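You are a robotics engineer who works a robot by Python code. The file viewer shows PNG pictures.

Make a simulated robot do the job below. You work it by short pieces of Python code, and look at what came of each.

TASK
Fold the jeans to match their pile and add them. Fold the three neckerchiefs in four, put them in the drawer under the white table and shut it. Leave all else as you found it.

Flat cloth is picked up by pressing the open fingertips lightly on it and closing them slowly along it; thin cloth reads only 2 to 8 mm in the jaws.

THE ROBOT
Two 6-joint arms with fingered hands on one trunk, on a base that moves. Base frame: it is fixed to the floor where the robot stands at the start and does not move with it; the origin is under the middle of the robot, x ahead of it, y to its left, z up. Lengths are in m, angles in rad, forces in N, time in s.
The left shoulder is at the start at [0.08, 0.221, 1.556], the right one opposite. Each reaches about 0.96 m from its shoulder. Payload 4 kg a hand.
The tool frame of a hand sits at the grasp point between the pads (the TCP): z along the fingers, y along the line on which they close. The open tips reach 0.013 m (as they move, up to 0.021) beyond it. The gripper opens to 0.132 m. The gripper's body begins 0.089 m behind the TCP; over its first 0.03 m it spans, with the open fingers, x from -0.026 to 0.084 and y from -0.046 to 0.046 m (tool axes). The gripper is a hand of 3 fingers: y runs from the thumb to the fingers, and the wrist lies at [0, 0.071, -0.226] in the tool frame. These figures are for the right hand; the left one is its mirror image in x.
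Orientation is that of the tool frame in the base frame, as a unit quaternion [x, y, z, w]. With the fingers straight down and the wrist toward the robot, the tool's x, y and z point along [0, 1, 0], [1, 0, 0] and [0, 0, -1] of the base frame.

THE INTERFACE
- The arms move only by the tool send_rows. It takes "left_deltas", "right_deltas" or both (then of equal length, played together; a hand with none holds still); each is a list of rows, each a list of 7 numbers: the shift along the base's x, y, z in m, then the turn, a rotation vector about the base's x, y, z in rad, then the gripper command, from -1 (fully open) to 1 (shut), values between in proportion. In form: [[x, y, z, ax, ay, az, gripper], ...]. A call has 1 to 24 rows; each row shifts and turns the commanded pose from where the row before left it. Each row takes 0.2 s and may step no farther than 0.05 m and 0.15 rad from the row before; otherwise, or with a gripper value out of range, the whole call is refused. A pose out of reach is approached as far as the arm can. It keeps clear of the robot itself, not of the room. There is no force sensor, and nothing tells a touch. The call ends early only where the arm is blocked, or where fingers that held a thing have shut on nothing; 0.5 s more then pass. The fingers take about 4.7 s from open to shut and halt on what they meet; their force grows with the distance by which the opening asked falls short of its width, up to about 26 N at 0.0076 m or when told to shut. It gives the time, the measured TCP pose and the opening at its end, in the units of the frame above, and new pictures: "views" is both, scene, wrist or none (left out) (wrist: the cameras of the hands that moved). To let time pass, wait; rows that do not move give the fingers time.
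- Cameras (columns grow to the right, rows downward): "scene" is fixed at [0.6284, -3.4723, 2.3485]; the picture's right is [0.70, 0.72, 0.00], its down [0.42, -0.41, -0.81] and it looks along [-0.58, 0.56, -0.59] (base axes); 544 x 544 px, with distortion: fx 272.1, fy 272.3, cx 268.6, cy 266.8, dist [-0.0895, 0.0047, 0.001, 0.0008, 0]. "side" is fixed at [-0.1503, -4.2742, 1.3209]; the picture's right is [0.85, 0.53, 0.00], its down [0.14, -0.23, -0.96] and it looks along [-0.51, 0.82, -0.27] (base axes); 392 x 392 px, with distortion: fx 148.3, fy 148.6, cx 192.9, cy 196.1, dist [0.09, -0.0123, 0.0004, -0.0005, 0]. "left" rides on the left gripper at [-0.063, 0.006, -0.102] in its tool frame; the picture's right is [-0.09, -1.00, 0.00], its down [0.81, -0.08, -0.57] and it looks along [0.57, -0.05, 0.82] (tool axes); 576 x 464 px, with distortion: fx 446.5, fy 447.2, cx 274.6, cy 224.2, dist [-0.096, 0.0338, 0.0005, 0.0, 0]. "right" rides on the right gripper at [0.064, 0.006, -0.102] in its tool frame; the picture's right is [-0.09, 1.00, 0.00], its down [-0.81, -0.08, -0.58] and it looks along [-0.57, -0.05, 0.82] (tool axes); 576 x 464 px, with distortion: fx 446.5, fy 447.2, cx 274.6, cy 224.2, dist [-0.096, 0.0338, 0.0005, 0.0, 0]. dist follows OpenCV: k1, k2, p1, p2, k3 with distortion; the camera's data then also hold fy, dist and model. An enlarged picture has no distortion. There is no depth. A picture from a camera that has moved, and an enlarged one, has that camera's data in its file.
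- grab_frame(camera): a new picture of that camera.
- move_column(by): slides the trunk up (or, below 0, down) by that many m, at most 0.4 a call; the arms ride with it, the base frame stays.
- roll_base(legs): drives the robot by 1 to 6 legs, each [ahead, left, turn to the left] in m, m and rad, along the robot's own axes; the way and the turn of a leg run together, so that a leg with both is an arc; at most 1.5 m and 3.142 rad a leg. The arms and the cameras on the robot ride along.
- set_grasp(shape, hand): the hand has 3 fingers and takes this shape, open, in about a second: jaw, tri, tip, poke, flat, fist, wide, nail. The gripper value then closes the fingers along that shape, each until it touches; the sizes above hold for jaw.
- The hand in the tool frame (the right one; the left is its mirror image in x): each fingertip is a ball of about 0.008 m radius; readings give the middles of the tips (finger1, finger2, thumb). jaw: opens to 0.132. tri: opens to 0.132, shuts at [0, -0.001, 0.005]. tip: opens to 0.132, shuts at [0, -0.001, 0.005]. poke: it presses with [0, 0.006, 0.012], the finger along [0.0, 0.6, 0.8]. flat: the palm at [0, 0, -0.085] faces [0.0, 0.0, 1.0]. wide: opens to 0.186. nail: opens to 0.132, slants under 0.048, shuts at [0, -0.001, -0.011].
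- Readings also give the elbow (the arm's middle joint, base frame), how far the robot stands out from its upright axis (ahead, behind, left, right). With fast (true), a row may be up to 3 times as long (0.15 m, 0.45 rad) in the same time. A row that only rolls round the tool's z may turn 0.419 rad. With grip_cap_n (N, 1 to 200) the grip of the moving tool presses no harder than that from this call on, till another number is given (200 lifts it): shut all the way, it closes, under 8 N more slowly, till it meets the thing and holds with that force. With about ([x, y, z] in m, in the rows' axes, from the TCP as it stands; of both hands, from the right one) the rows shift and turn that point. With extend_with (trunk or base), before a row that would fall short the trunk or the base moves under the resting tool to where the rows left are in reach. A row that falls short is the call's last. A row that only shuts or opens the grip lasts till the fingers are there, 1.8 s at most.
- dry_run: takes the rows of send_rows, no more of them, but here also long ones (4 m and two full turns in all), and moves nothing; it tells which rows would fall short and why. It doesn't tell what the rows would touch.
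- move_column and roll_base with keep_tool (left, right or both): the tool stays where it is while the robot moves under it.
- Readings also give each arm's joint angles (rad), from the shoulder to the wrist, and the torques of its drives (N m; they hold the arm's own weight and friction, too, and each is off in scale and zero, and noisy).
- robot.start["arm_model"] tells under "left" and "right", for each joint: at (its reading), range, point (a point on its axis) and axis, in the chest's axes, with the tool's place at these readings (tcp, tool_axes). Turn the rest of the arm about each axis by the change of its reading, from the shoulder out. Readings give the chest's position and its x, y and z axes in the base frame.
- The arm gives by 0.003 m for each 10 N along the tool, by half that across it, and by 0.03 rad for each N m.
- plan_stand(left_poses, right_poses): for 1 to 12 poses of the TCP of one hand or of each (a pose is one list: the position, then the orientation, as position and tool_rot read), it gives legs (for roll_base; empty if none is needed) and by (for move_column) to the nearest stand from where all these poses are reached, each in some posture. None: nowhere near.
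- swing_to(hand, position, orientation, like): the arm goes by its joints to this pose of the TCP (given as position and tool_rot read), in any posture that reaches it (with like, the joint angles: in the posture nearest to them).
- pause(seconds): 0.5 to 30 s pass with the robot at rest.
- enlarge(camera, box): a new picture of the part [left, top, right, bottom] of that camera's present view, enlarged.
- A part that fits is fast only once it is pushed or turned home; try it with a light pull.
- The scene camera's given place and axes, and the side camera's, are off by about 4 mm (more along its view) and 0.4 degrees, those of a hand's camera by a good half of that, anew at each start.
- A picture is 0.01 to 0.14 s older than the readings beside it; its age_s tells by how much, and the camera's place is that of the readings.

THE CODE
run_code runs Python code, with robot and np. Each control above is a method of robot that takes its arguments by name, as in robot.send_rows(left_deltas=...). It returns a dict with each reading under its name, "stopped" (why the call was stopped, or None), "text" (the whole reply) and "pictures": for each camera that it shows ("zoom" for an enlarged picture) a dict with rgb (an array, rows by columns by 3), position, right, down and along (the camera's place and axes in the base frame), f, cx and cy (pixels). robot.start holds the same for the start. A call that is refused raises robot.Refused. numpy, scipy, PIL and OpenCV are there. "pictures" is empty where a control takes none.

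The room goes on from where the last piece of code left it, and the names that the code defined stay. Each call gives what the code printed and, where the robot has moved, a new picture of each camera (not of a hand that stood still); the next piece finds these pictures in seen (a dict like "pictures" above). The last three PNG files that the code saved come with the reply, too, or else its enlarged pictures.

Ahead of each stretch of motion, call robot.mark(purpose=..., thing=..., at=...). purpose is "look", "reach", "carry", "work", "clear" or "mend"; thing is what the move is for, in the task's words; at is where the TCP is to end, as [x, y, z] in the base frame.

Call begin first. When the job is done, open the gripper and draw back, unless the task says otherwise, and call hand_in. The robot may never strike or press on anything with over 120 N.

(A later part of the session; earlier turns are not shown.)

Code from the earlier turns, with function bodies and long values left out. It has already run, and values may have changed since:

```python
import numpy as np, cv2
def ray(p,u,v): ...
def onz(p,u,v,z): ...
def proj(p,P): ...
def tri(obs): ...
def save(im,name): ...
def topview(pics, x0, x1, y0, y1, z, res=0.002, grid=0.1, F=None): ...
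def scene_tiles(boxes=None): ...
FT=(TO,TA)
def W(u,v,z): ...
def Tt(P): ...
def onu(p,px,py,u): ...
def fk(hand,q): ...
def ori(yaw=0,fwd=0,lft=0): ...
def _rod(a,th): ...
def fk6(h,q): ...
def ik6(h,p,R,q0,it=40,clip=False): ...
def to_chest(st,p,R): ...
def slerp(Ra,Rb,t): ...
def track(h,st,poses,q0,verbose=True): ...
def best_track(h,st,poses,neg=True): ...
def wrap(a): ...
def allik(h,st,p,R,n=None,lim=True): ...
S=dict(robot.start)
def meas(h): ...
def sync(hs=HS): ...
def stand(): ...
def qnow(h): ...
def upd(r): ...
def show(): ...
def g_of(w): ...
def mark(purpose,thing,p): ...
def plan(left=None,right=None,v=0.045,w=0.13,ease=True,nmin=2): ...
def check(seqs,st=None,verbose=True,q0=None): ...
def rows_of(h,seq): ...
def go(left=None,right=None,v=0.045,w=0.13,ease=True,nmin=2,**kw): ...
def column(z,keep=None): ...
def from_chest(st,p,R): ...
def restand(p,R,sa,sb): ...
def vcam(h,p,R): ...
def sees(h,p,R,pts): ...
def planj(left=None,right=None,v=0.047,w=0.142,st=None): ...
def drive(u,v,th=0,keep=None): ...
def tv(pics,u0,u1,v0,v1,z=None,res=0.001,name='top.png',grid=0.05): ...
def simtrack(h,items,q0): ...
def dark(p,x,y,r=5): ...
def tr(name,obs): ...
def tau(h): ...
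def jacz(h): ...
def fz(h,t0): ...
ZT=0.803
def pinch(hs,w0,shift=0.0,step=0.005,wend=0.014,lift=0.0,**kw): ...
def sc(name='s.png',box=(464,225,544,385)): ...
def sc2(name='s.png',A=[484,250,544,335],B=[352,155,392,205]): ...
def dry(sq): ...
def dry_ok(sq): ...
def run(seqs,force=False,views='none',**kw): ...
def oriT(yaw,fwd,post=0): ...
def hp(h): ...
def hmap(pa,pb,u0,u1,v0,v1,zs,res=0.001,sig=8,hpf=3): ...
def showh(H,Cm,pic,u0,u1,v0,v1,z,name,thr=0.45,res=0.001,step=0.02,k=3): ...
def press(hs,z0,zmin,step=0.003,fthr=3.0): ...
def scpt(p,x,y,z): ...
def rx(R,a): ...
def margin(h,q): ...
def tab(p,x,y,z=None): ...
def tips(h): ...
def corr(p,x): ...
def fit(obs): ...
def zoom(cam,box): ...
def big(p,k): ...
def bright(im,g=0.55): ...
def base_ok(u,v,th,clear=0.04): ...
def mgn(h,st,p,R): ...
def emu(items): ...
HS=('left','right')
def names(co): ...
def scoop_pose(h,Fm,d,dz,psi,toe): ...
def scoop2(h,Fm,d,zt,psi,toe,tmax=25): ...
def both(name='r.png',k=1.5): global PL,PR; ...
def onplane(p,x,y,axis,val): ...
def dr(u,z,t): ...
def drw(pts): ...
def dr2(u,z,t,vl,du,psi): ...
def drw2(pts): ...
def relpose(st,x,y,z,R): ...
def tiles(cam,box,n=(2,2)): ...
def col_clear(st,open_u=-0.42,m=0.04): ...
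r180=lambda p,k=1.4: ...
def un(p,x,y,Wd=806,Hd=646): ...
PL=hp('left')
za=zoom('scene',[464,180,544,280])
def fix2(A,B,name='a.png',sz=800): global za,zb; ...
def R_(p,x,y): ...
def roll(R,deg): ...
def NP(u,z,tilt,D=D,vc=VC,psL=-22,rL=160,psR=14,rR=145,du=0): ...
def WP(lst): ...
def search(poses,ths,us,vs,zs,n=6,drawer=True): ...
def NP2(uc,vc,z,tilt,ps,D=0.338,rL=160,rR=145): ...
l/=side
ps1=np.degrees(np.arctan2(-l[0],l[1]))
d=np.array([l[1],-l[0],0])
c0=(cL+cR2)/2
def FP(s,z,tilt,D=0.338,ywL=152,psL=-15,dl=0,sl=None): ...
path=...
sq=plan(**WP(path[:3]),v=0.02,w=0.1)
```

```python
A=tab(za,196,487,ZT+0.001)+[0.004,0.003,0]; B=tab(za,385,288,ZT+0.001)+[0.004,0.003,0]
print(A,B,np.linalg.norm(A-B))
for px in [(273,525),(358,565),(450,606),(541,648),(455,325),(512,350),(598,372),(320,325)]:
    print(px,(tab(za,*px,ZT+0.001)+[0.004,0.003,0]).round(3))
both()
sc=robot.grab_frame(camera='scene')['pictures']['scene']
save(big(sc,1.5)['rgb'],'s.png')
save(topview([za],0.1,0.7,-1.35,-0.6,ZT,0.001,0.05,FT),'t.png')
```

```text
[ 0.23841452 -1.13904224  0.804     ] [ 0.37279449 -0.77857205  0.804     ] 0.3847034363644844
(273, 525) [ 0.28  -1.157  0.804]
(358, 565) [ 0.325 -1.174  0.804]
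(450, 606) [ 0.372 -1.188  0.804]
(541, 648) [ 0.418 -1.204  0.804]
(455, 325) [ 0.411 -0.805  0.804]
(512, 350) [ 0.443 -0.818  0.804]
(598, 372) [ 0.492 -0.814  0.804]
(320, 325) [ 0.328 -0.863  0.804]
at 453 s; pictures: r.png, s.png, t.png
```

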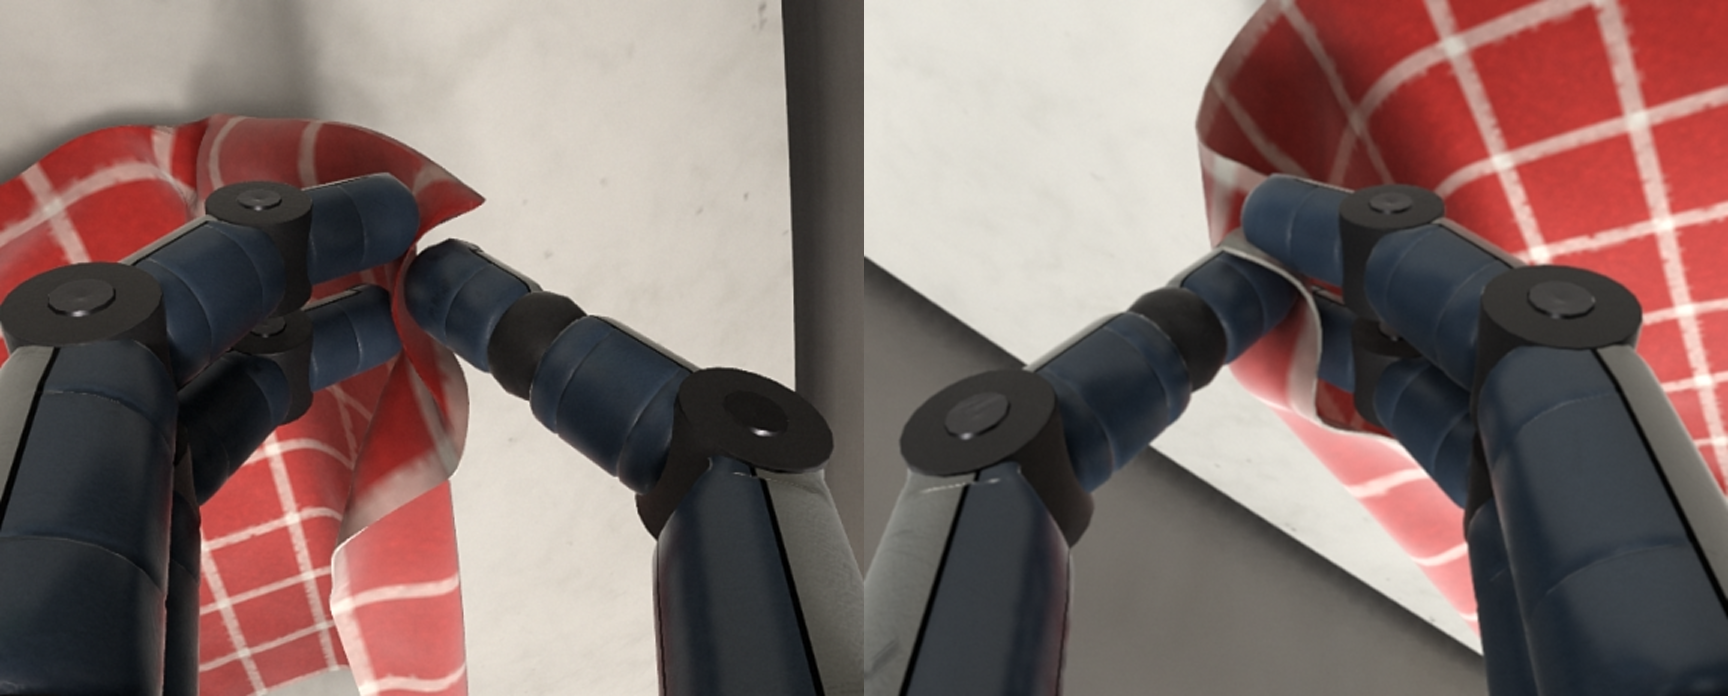

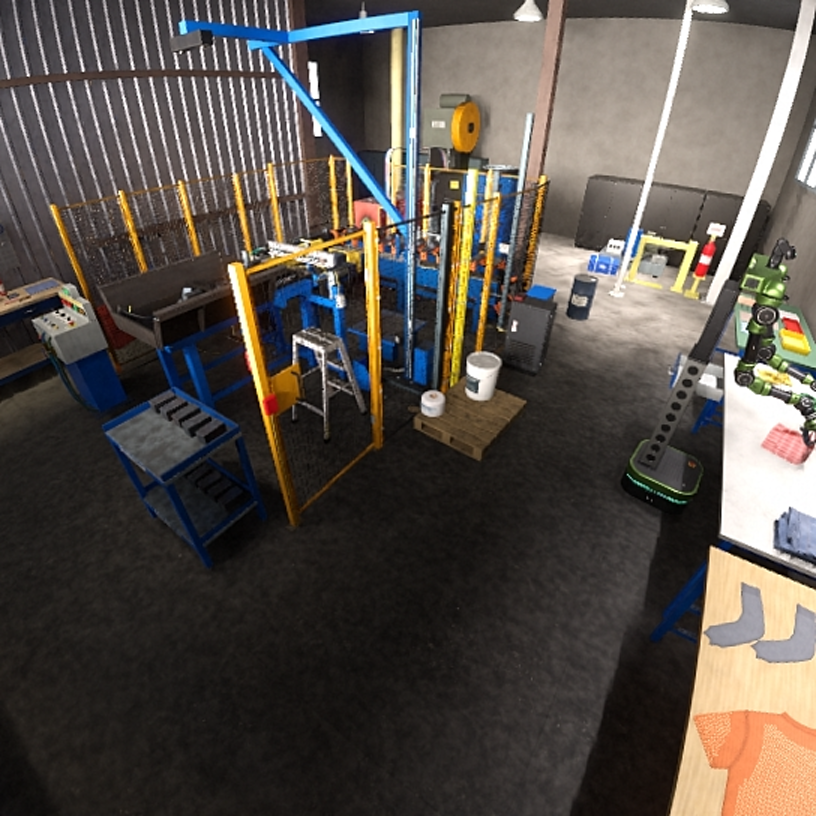

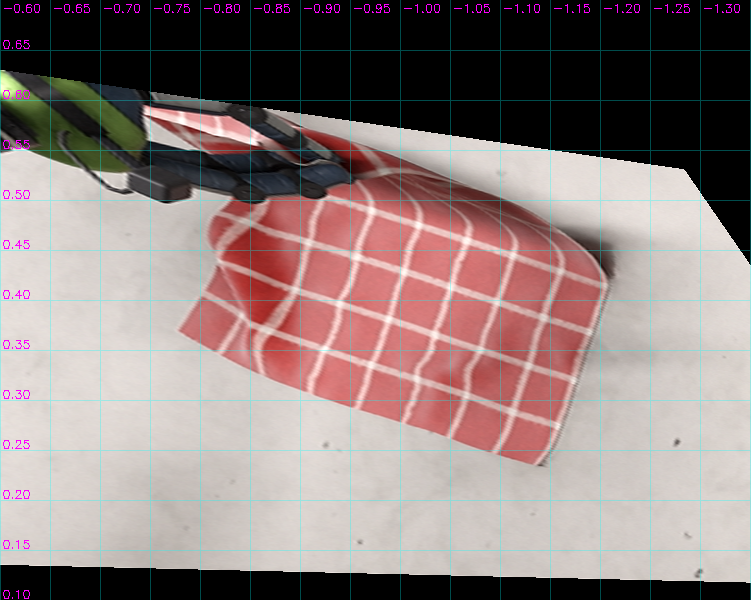

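```python
c0=(A+B)/2; l=(B-A)/np.linalg.norm(B-A); d=np.array([l[1],-l[0],0]); ps1=np.degrees(np.arctan2(d[1],d[0])); print(c0,ps1)
pth=[FP(0.14,0.945,20),FP(0.075,0.915,20),FP(0.035,0.865,20)]
sq=plan(**WP(pth),v=0.022)
check(sq)
mark('work','red neckerchief: first fold',FP(0.018,0.826,22)['left'][0])
run(sq,grip_cap_n=12)
both()
fix2([494,260,544,320],[352,160,392,200])
```

```text
[ 0.3056045  -0.95880714  0.804     ] -20.444992246691687
check left rows 11 margin 0.37 at row 10 joint 1 wrist 0.31 elbow z 1.20 dq 0.12 q_end [-0.02 -0.13  1.36  0.86 -0.31  2.08]
check right rows 11 margin 0.25 at row 9 joint 1 wrist 0.79 elbow z 1.20 dq 0.09 q_end [-0.44 -0.25  1.47 -1.1  -0.8  -1.4 ]
at 456 s; pictures: scene, right, left, side, r.png, a.png
```

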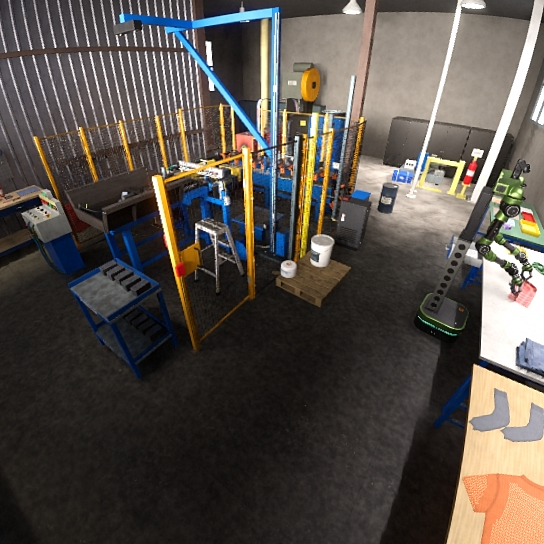

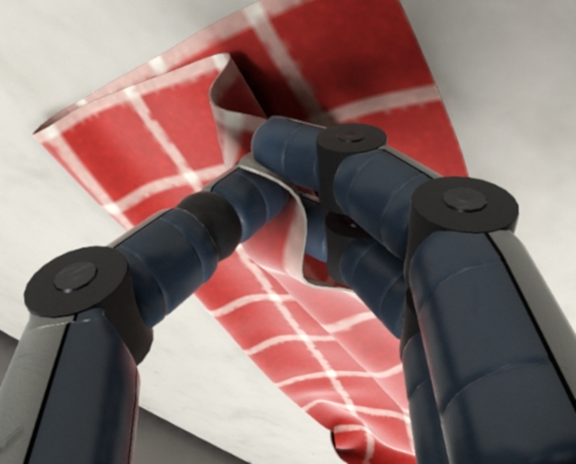

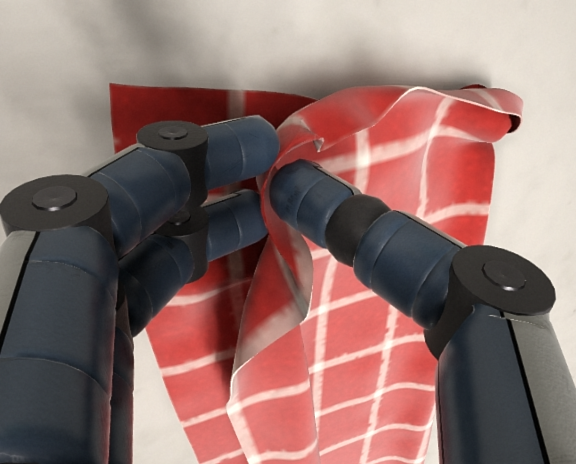

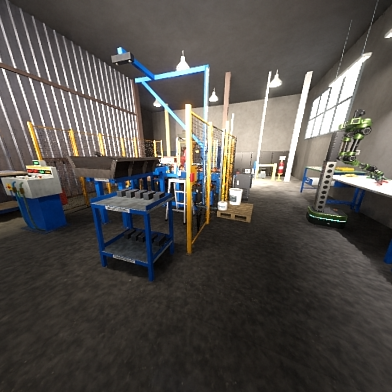

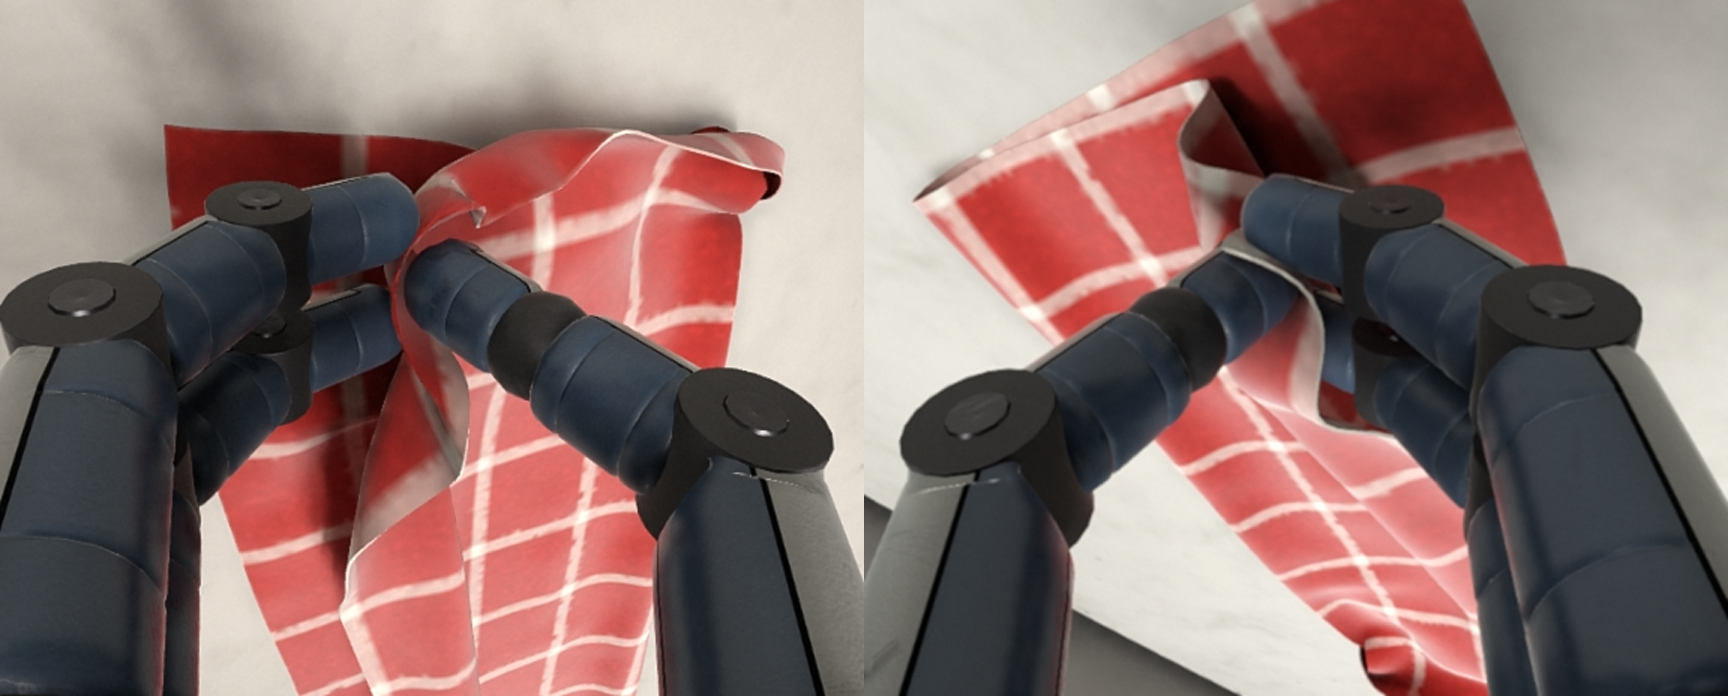

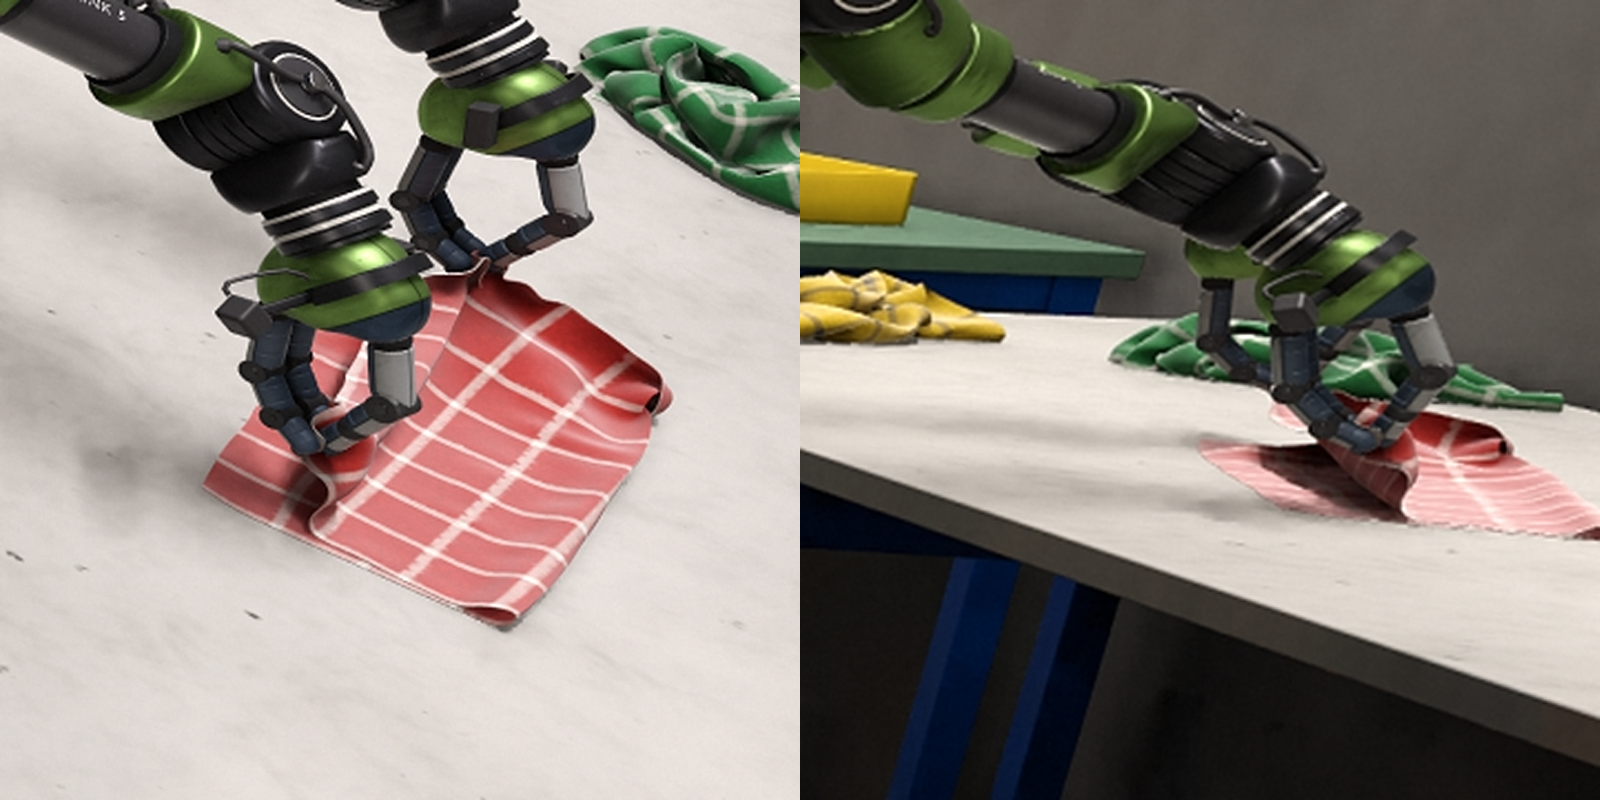

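```python
pth=[FP(0.020,0.842,21),FP(0.012,0.824,22)]
sq=plan(**WP(pth),v=0.012)
check(sq)
run(sq,grip_cap_n=12)
both()
fix2([494,260,544,320],[352,160,392,200])
for h in HS: print(h,np.round(tips(h),3))
```

```text
check left rows 5 margin 0.36 at row 2 joint 1 wrist 0.25 elbow z 1.20 dq 0.20 q_end [-0.   -0.14  1.21  1.5  -0.25  1.41]
check right rows 5 margin 0.25 at row 1 joint 1 wrist 0.80 elbow z 1.21 dq 0.07 q_end [-0.51 -0.24  1.31 -1.27 -0.8  -1.13]
left [[ 0.375 -0.79   0.817]
 [ 0.365 -0.811  0.815]
 [ 0.381 -0.807  0.824]]
right [[ 0.252 -1.129  0.816]
 [ 0.265 -1.109  0.82 ]
 [ 0.264 -1.125  0.822]]
at 458 s; pictures: scene, right, left, side, r.png, a.png
```

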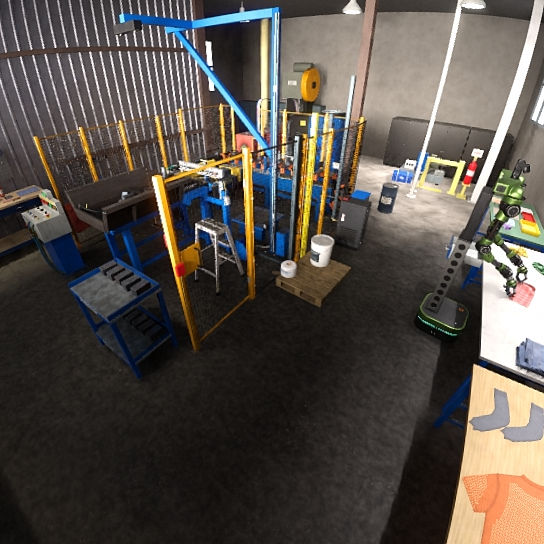

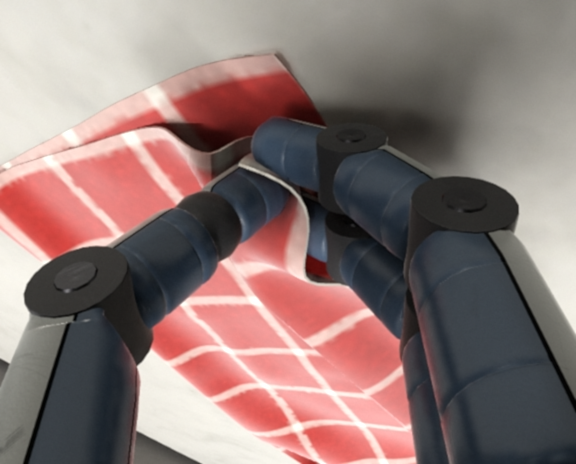

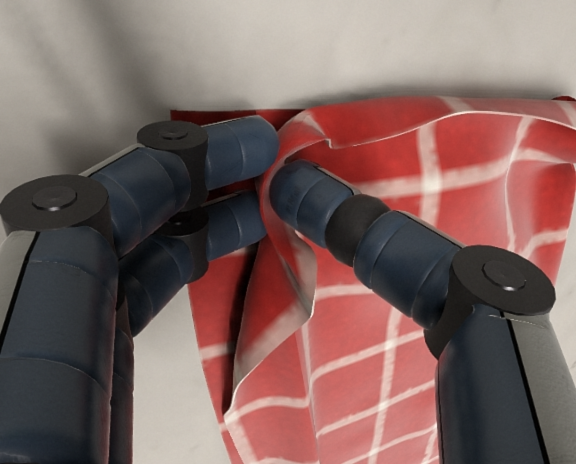

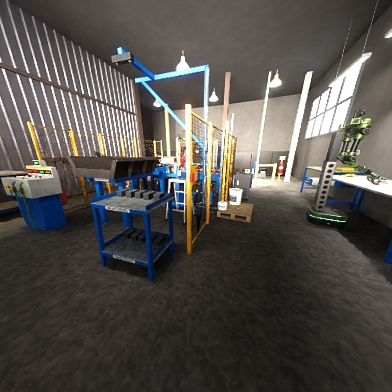

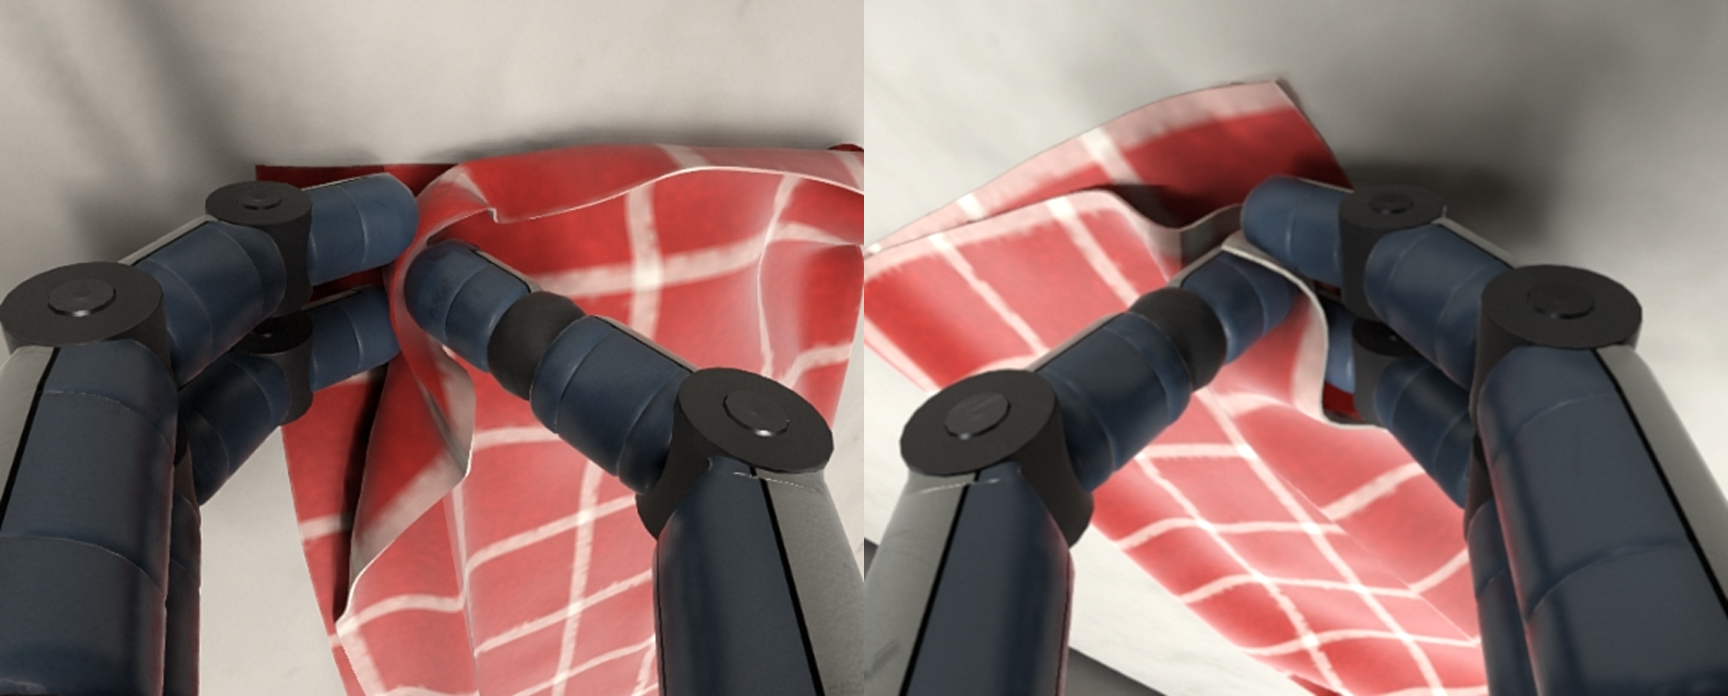

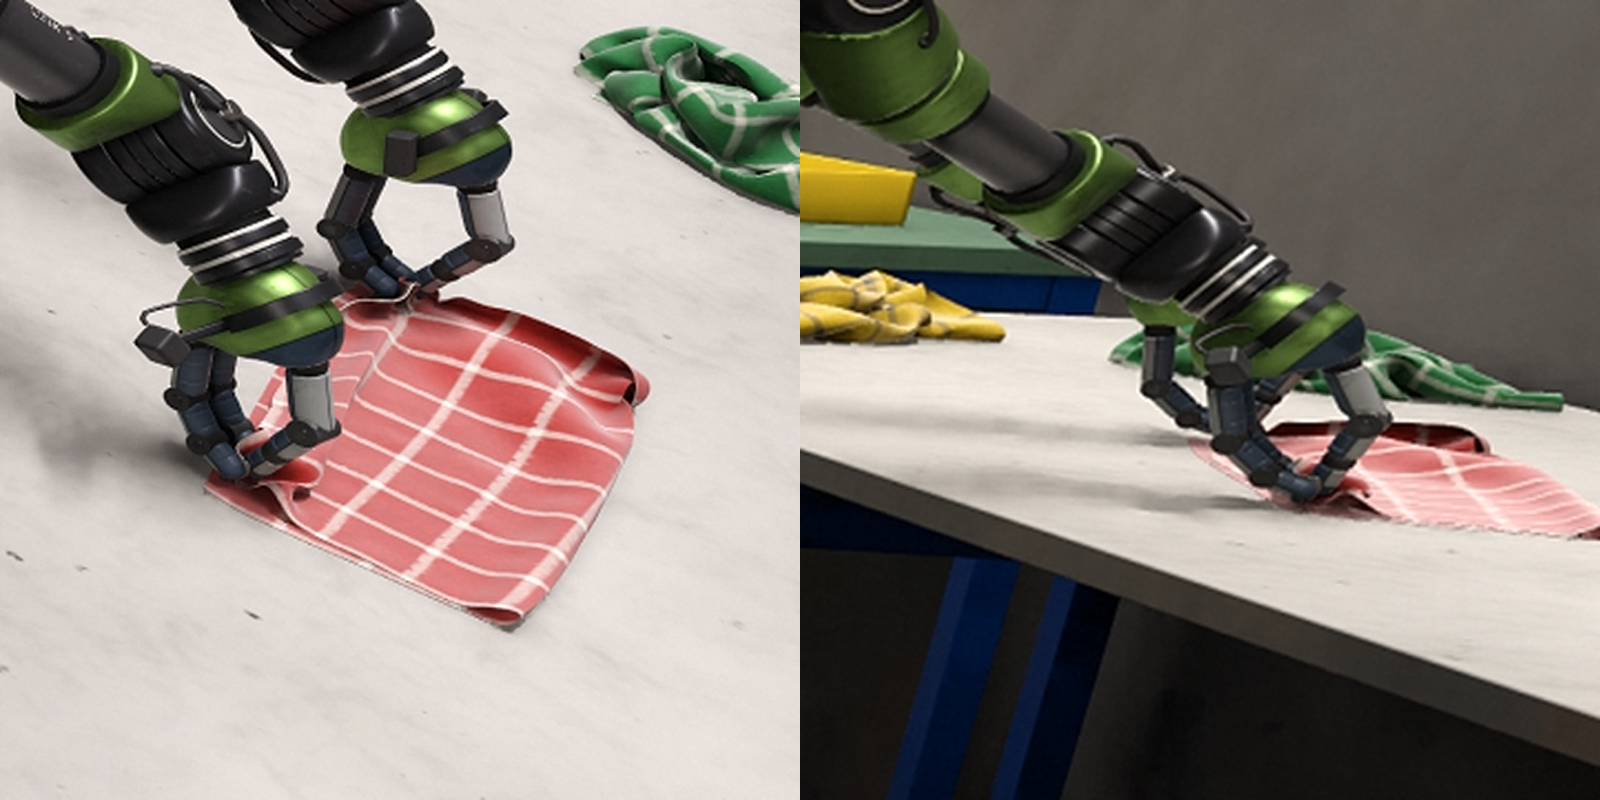

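```python
def thumb_pose(T,R,w):
    # TCP for thumb centre at T
    return np.array(T)-R@np.array([0,-(w/2+0.0085),0.004])
tl={h:tips(h)[2] for h in HS}
sgn={'left':1,'right':-1}
def relwp(off,z,tilt,w):
    F=FP(0.012,0.824,tilt); o={}
    for h in HS:
        T=tl[h]+off[h][0]*d+off[h][1]*l*sgn[h]; T[2]=z
        R=F[h][1]; o[h]=(thumb_pose(T,R,w),R,g_of(w) if w>0.009 else 1.0)
    return o
pth=[relwp({'left':(-0.006,0.004),'right':(-0.012,0.004)},0.822,18,0.004),
     relwp({'left':(-0.006,0.004),'right':(-0.012,0.004)},0.822,13,0.018),
     relwp({'left':(-0.008,0.006),'right':(-0.014,0.004)},0.822,10,0.028),
     relwp({'left':(-0.035,0.030),'right':(-0.04,0.02)},0.822,10,0.028),
     relwp({'left':(-0.05,0.04),'right':(-0.055,0.03)},0.87,15,0.04)]
for x in pth:
    print({h:((x[h][0]+x[h][1]@np.array([0.012,0.0085+0.014,0.005]))[2].round(3),(x[h][0]+x[h][1]@np.array([-0.012,0.0085+0.014,0.005]))[2].round(3)) for h in HS})
sq=plan(**WP(pth),v=0.012,w=0.04)
check(sq)
```

```text
{'left': (np.float64(0.81), np.float64(0.812)), 'right': (np.float64(0.811), np.float64(0.815))}
{'left': (np.float64(0.812), np.float64(0.813)), 'right': (np.float64(0.812), np.float64(0.815))}
{'left': (np.float64(0.813), np.float64(0.814)), 'right': (np.float64(0.813), np.float64(0.816))}
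{'left': (np.float64(0.813), np.float64(0.814)), 'right': (np.float64(0.813), np.float64(0.816))}
{'left': (np.float64(0.855), np.float64(0.857)), 'right': (np.float64(0.856), np.float64(0.86))}
check left rows 14 margin 0.20 at row 13 joint 1 wrist 0.26 elbow z 1.20 dq 0.19 q_end [ 0.23 -0.3   1.55  0.9  -0.55  1.92]
check right rows 14 margin 0.07 at row 13 joint 1 wrist 0.81 elbow z 1.21 dq 0.07 q_end [-0.64 -0.43  1.65 -1.01 -0.98 -1.37]
at 458 s; pictures: none, as the robot has not moved
```

```python
mark('clear','red neckerchief: let go of the corners',FP(-0.04,0.87,15)['left'][0])
p1=relwp({'left':(-0.006,0.004),'right':(-0.012,0.004)},0.8235,18,0.004)
p2=relwp({'left':(-0.006,0.004),'right':(-0.012,0.004)},0.8235,13,0.018)
p3=relwp({'left':(-0.008,0.006),'right':(-0.014,0.004)},0.8235,10,0.028)
s1=plan(**WP([p1]),v=0.008,nmin=2,ease=False)
seq={h:s1[h]+[p2[h],p2[h],p3[h],p3[h],p3[h]] for h in HS}
run(seq,grip_cap_n=12)
both()
fix2([494,260,544,320],[352,160,392,200])
print(S['left_opening'] if 'left_opening' in S else [k for k in S])
```

```text
['stopped', 'text', 'clock', 'left_position', 'left_tool_rot', 'left_grip_width', 'left_shape', 'left_fingertips', 'left_joint angles', 'left_joint torques', 'left_elbow', 'right_position', 'right_tool_rot', 'right_grip_width', 'right_shape', 'right_fingertips', 'right_joint angles', 'right_joint torques', 'right_elbow', 'trunk travel left (down, up)', 'robot x, y, heading', 'stands out', 'chest position', 'chest axes', 'pictures', 'arm_model', "left joints allow a turn about the tool's z of", "right joints allow a turn about the tool's z of", 'left hand out of reach, approached as far as the arm can', 'cut short']
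at 460 s; pictures: scene, right, left, side, r.png, a.png
```

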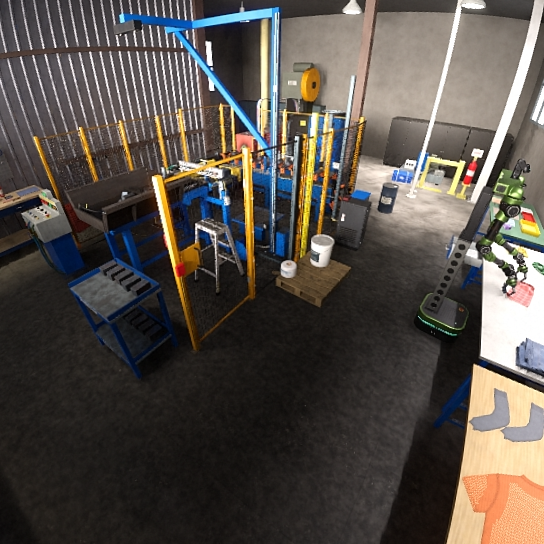

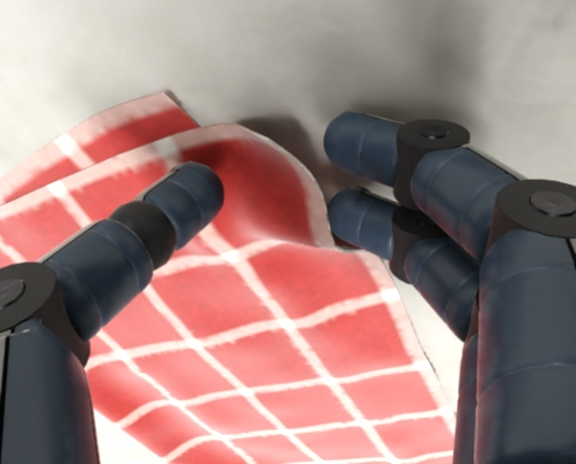

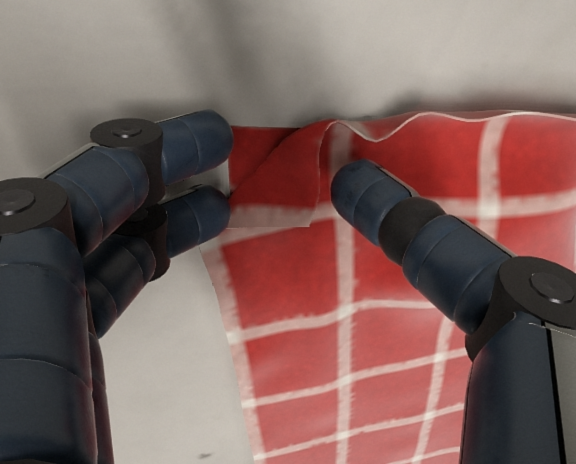

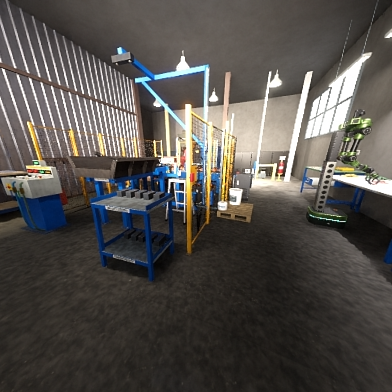

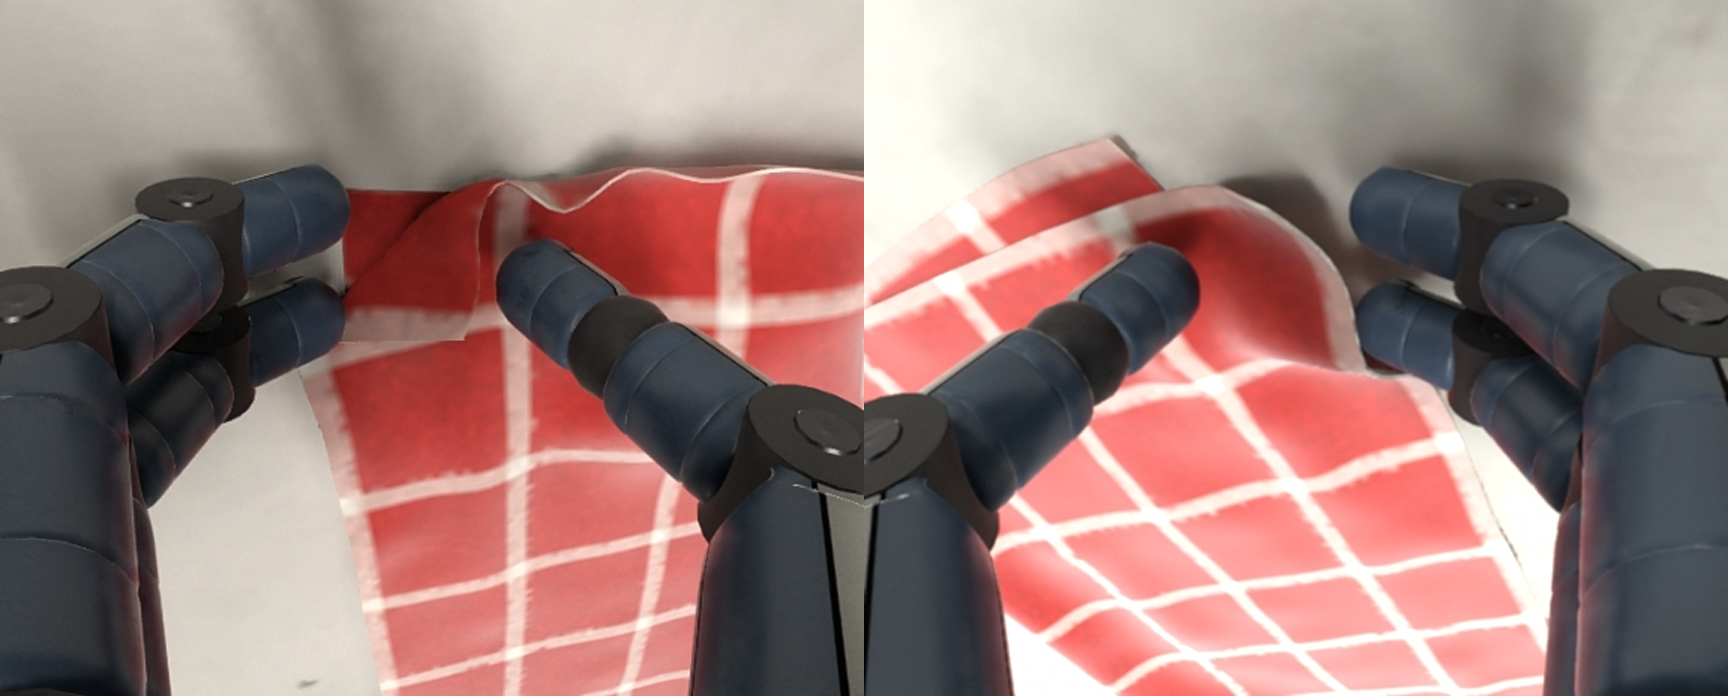

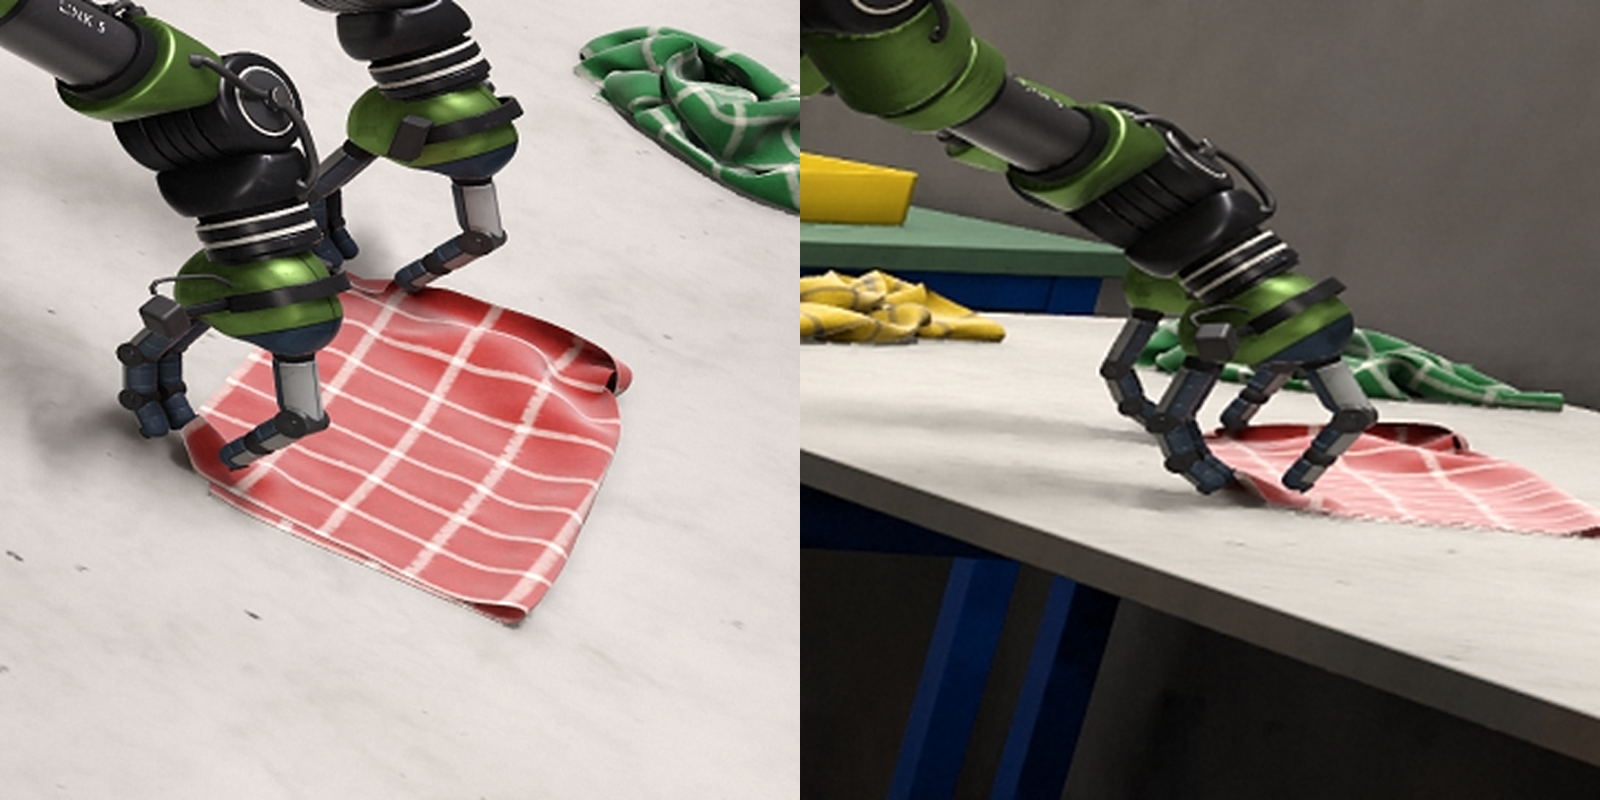

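```python
for z in [0.808,0.815,0.822]:
    for nm,px in [('tip',(465,340)),('foldA',(345,300)),('foldB',(497,182)),('botcorner',(345,190))]:
        P=tab(PL,px[0]/1.5,px[1]/1.5,z); print(z,nm,P.round(3),'s %.3f l %.3f'%((P-c0)@d,(P-c0)@l))
for h in HS:
    for t in tips(h): print(h,t.round(3),'s %.3f l %.3f'%((t-c0)@d,(t-c0)@l))
z1=zoom('left',[180,80,400,280]); save(bright(z1['rgb']) if False else z1['rgb'],'z.png')
z2=zoom('right',[330,380,576,464]) ; 
fix2([505,275,530,300],[368,172,388,192])
```

```text
0.808 tip [ 0.362 -0.813  0.808] s 0.002 l 0.156
0.808 foldA [ 0.343 -0.791  0.808] s -0.023 l 0.170
0.808 foldB [ 0.38  -0.782  0.808] s 0.008 l 0.192
0.808 botcorner [ 0.353 -0.77   0.808] s -0.021 l 0.193
0.815 tip [ 0.362 -0.808  0.815] s -0.000 l 0.161
0.815 foldA [ 0.344 -0.787  0.815] s -0.024 l 0.174
0.815 foldB [ 0.379 -0.779  0.815] s 0.006 l 0.194
0.815 botcorner [ 0.354 -0.768  0.815] s -0.022 l 0.196
0.822 tip [ 0.362 -0.803  0.822] s -0.002 l 0.166
0.822 foldA [ 0.345 -0.784  0.822] s -0.024 l 0.178
0.822 foldB [ 0.378 -0.775  0.822] s 0.004 l 0.197
0.822 botcorner [ 0.354 -0.765  0.822] s -0.022 l 0.199
left [ 0.343 -0.767  0.814] s -0.032 l 0.192
left [ 0.333 -0.789  0.814] s -0.034 l 0.168
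left [ 0.377 -0.799  0.823] s 0.011 l 0.174
right [ 0.21  -1.104  0.815] s -0.039 l -0.170
right [ 0.225 -1.085  0.817] s -0.031 l -0.147
right [ 0.251 -1.124  0.823] s 0.006 l -0.174
at 460 s; pictures: z.png, a.png
```

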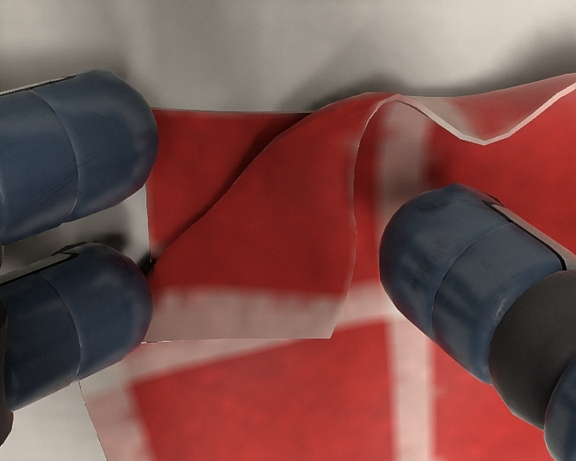

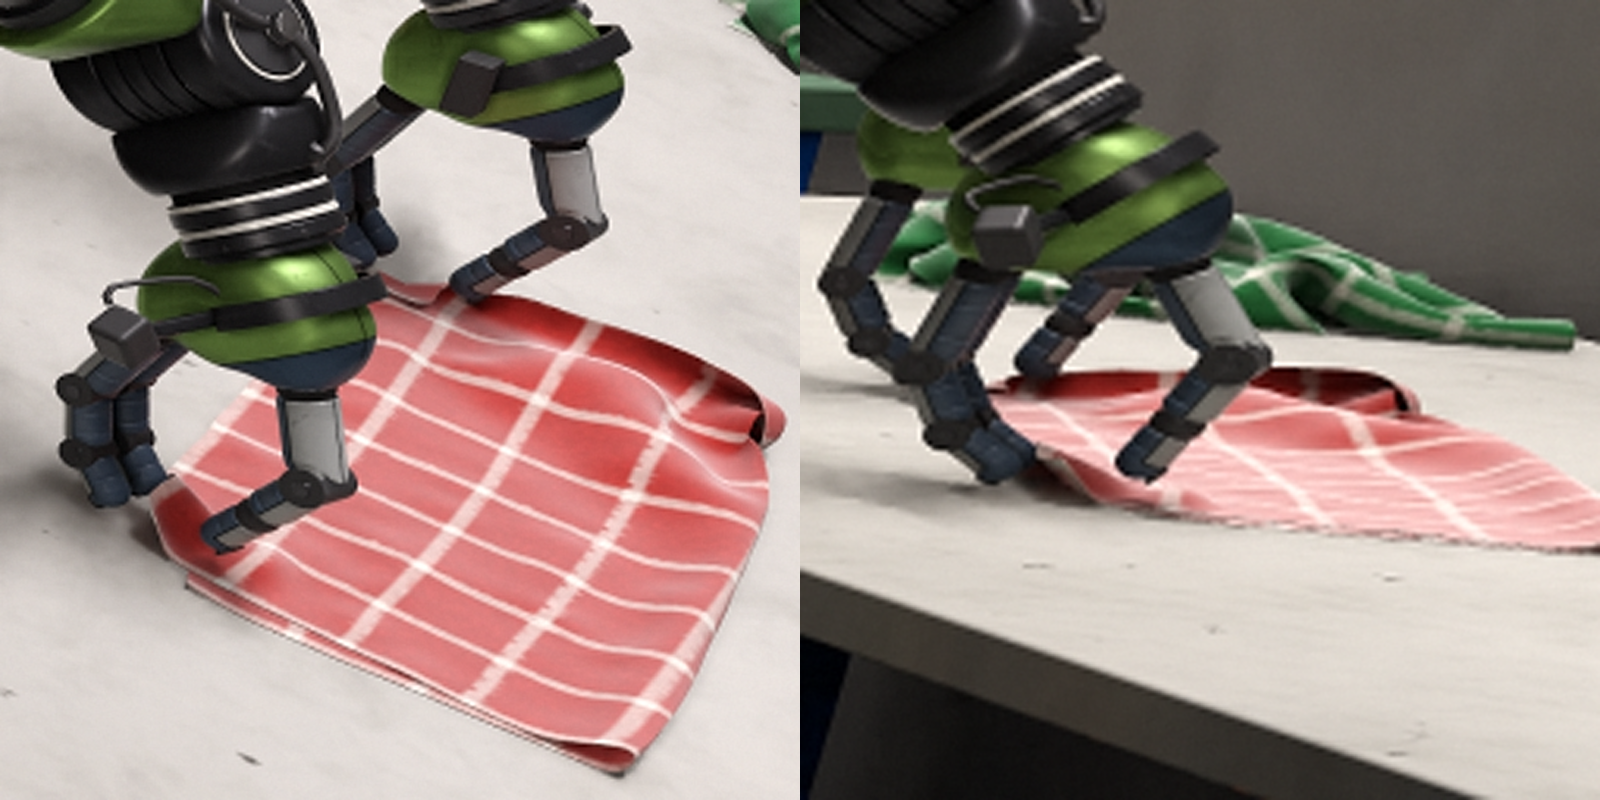

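```python
def CP(s,ll,z):
    q=c0+s*d+ll*l; q[2]=z; return q
def tw(h,s,ll,z,tilt,w):
    R=FP(0,0.82,tilt)[h][1]; return (thumb_pose(CP(s,ll,z),R,w),R,g_of(w))
pth=[{'left':tw('left',0.014,0.160,0.8215,3,0.028),'right':tw('right',0.0,-0.176,0.8235,10,0.028)},
     {'left':tw('left',0.011,0.158,0.8160,0,0.028),'right':tw('right',-0.010,-0.178,0.8235,10,0.028)},
     {'left':tw('left',-0.012,0.180,0.8165,0,0.028),'right':tw('right',-0.025,-0.182,0.826,11,0.028)},
     {'left':tw('left',-0.034,0.205,0.8200,2,0.028),'right':tw('right',-0.035,-0.186,0.84,14,0.028)},
     {'left':tw('left',-0.042,0.215,0.850,10,0.028),'right':tw('right',-0.035,-0.19,0.87,20,0.028)}]
sq=plan(**WP(pth),v=0.008,w=0.05)
check(sq)
mark('work','red neckerchief: stroke the turned corner flat',pth[-1]['left'][0])
run(sq,grip_cap_n=12)
both()
fix2([494,260,544,320],[352,160,392,200])
```

```text
check left rows 17 margin 0.24 at row 16 joint 1 wrist 0.43 elbow z 1.20 dq 0.13 q_end [ 0.24 -0.26  1.49  0.78 -0.6   2.03]
check right rows 17 margin 0.07 at row 16 joint 1 wrist 0.89 elbow z 1.21 dq 0.03 q_end [-0.7  -0.43  1.61 -1.12 -1.   -1.22]
at 464 s; pictures: scene, right, left, side, r.png, a.png
```

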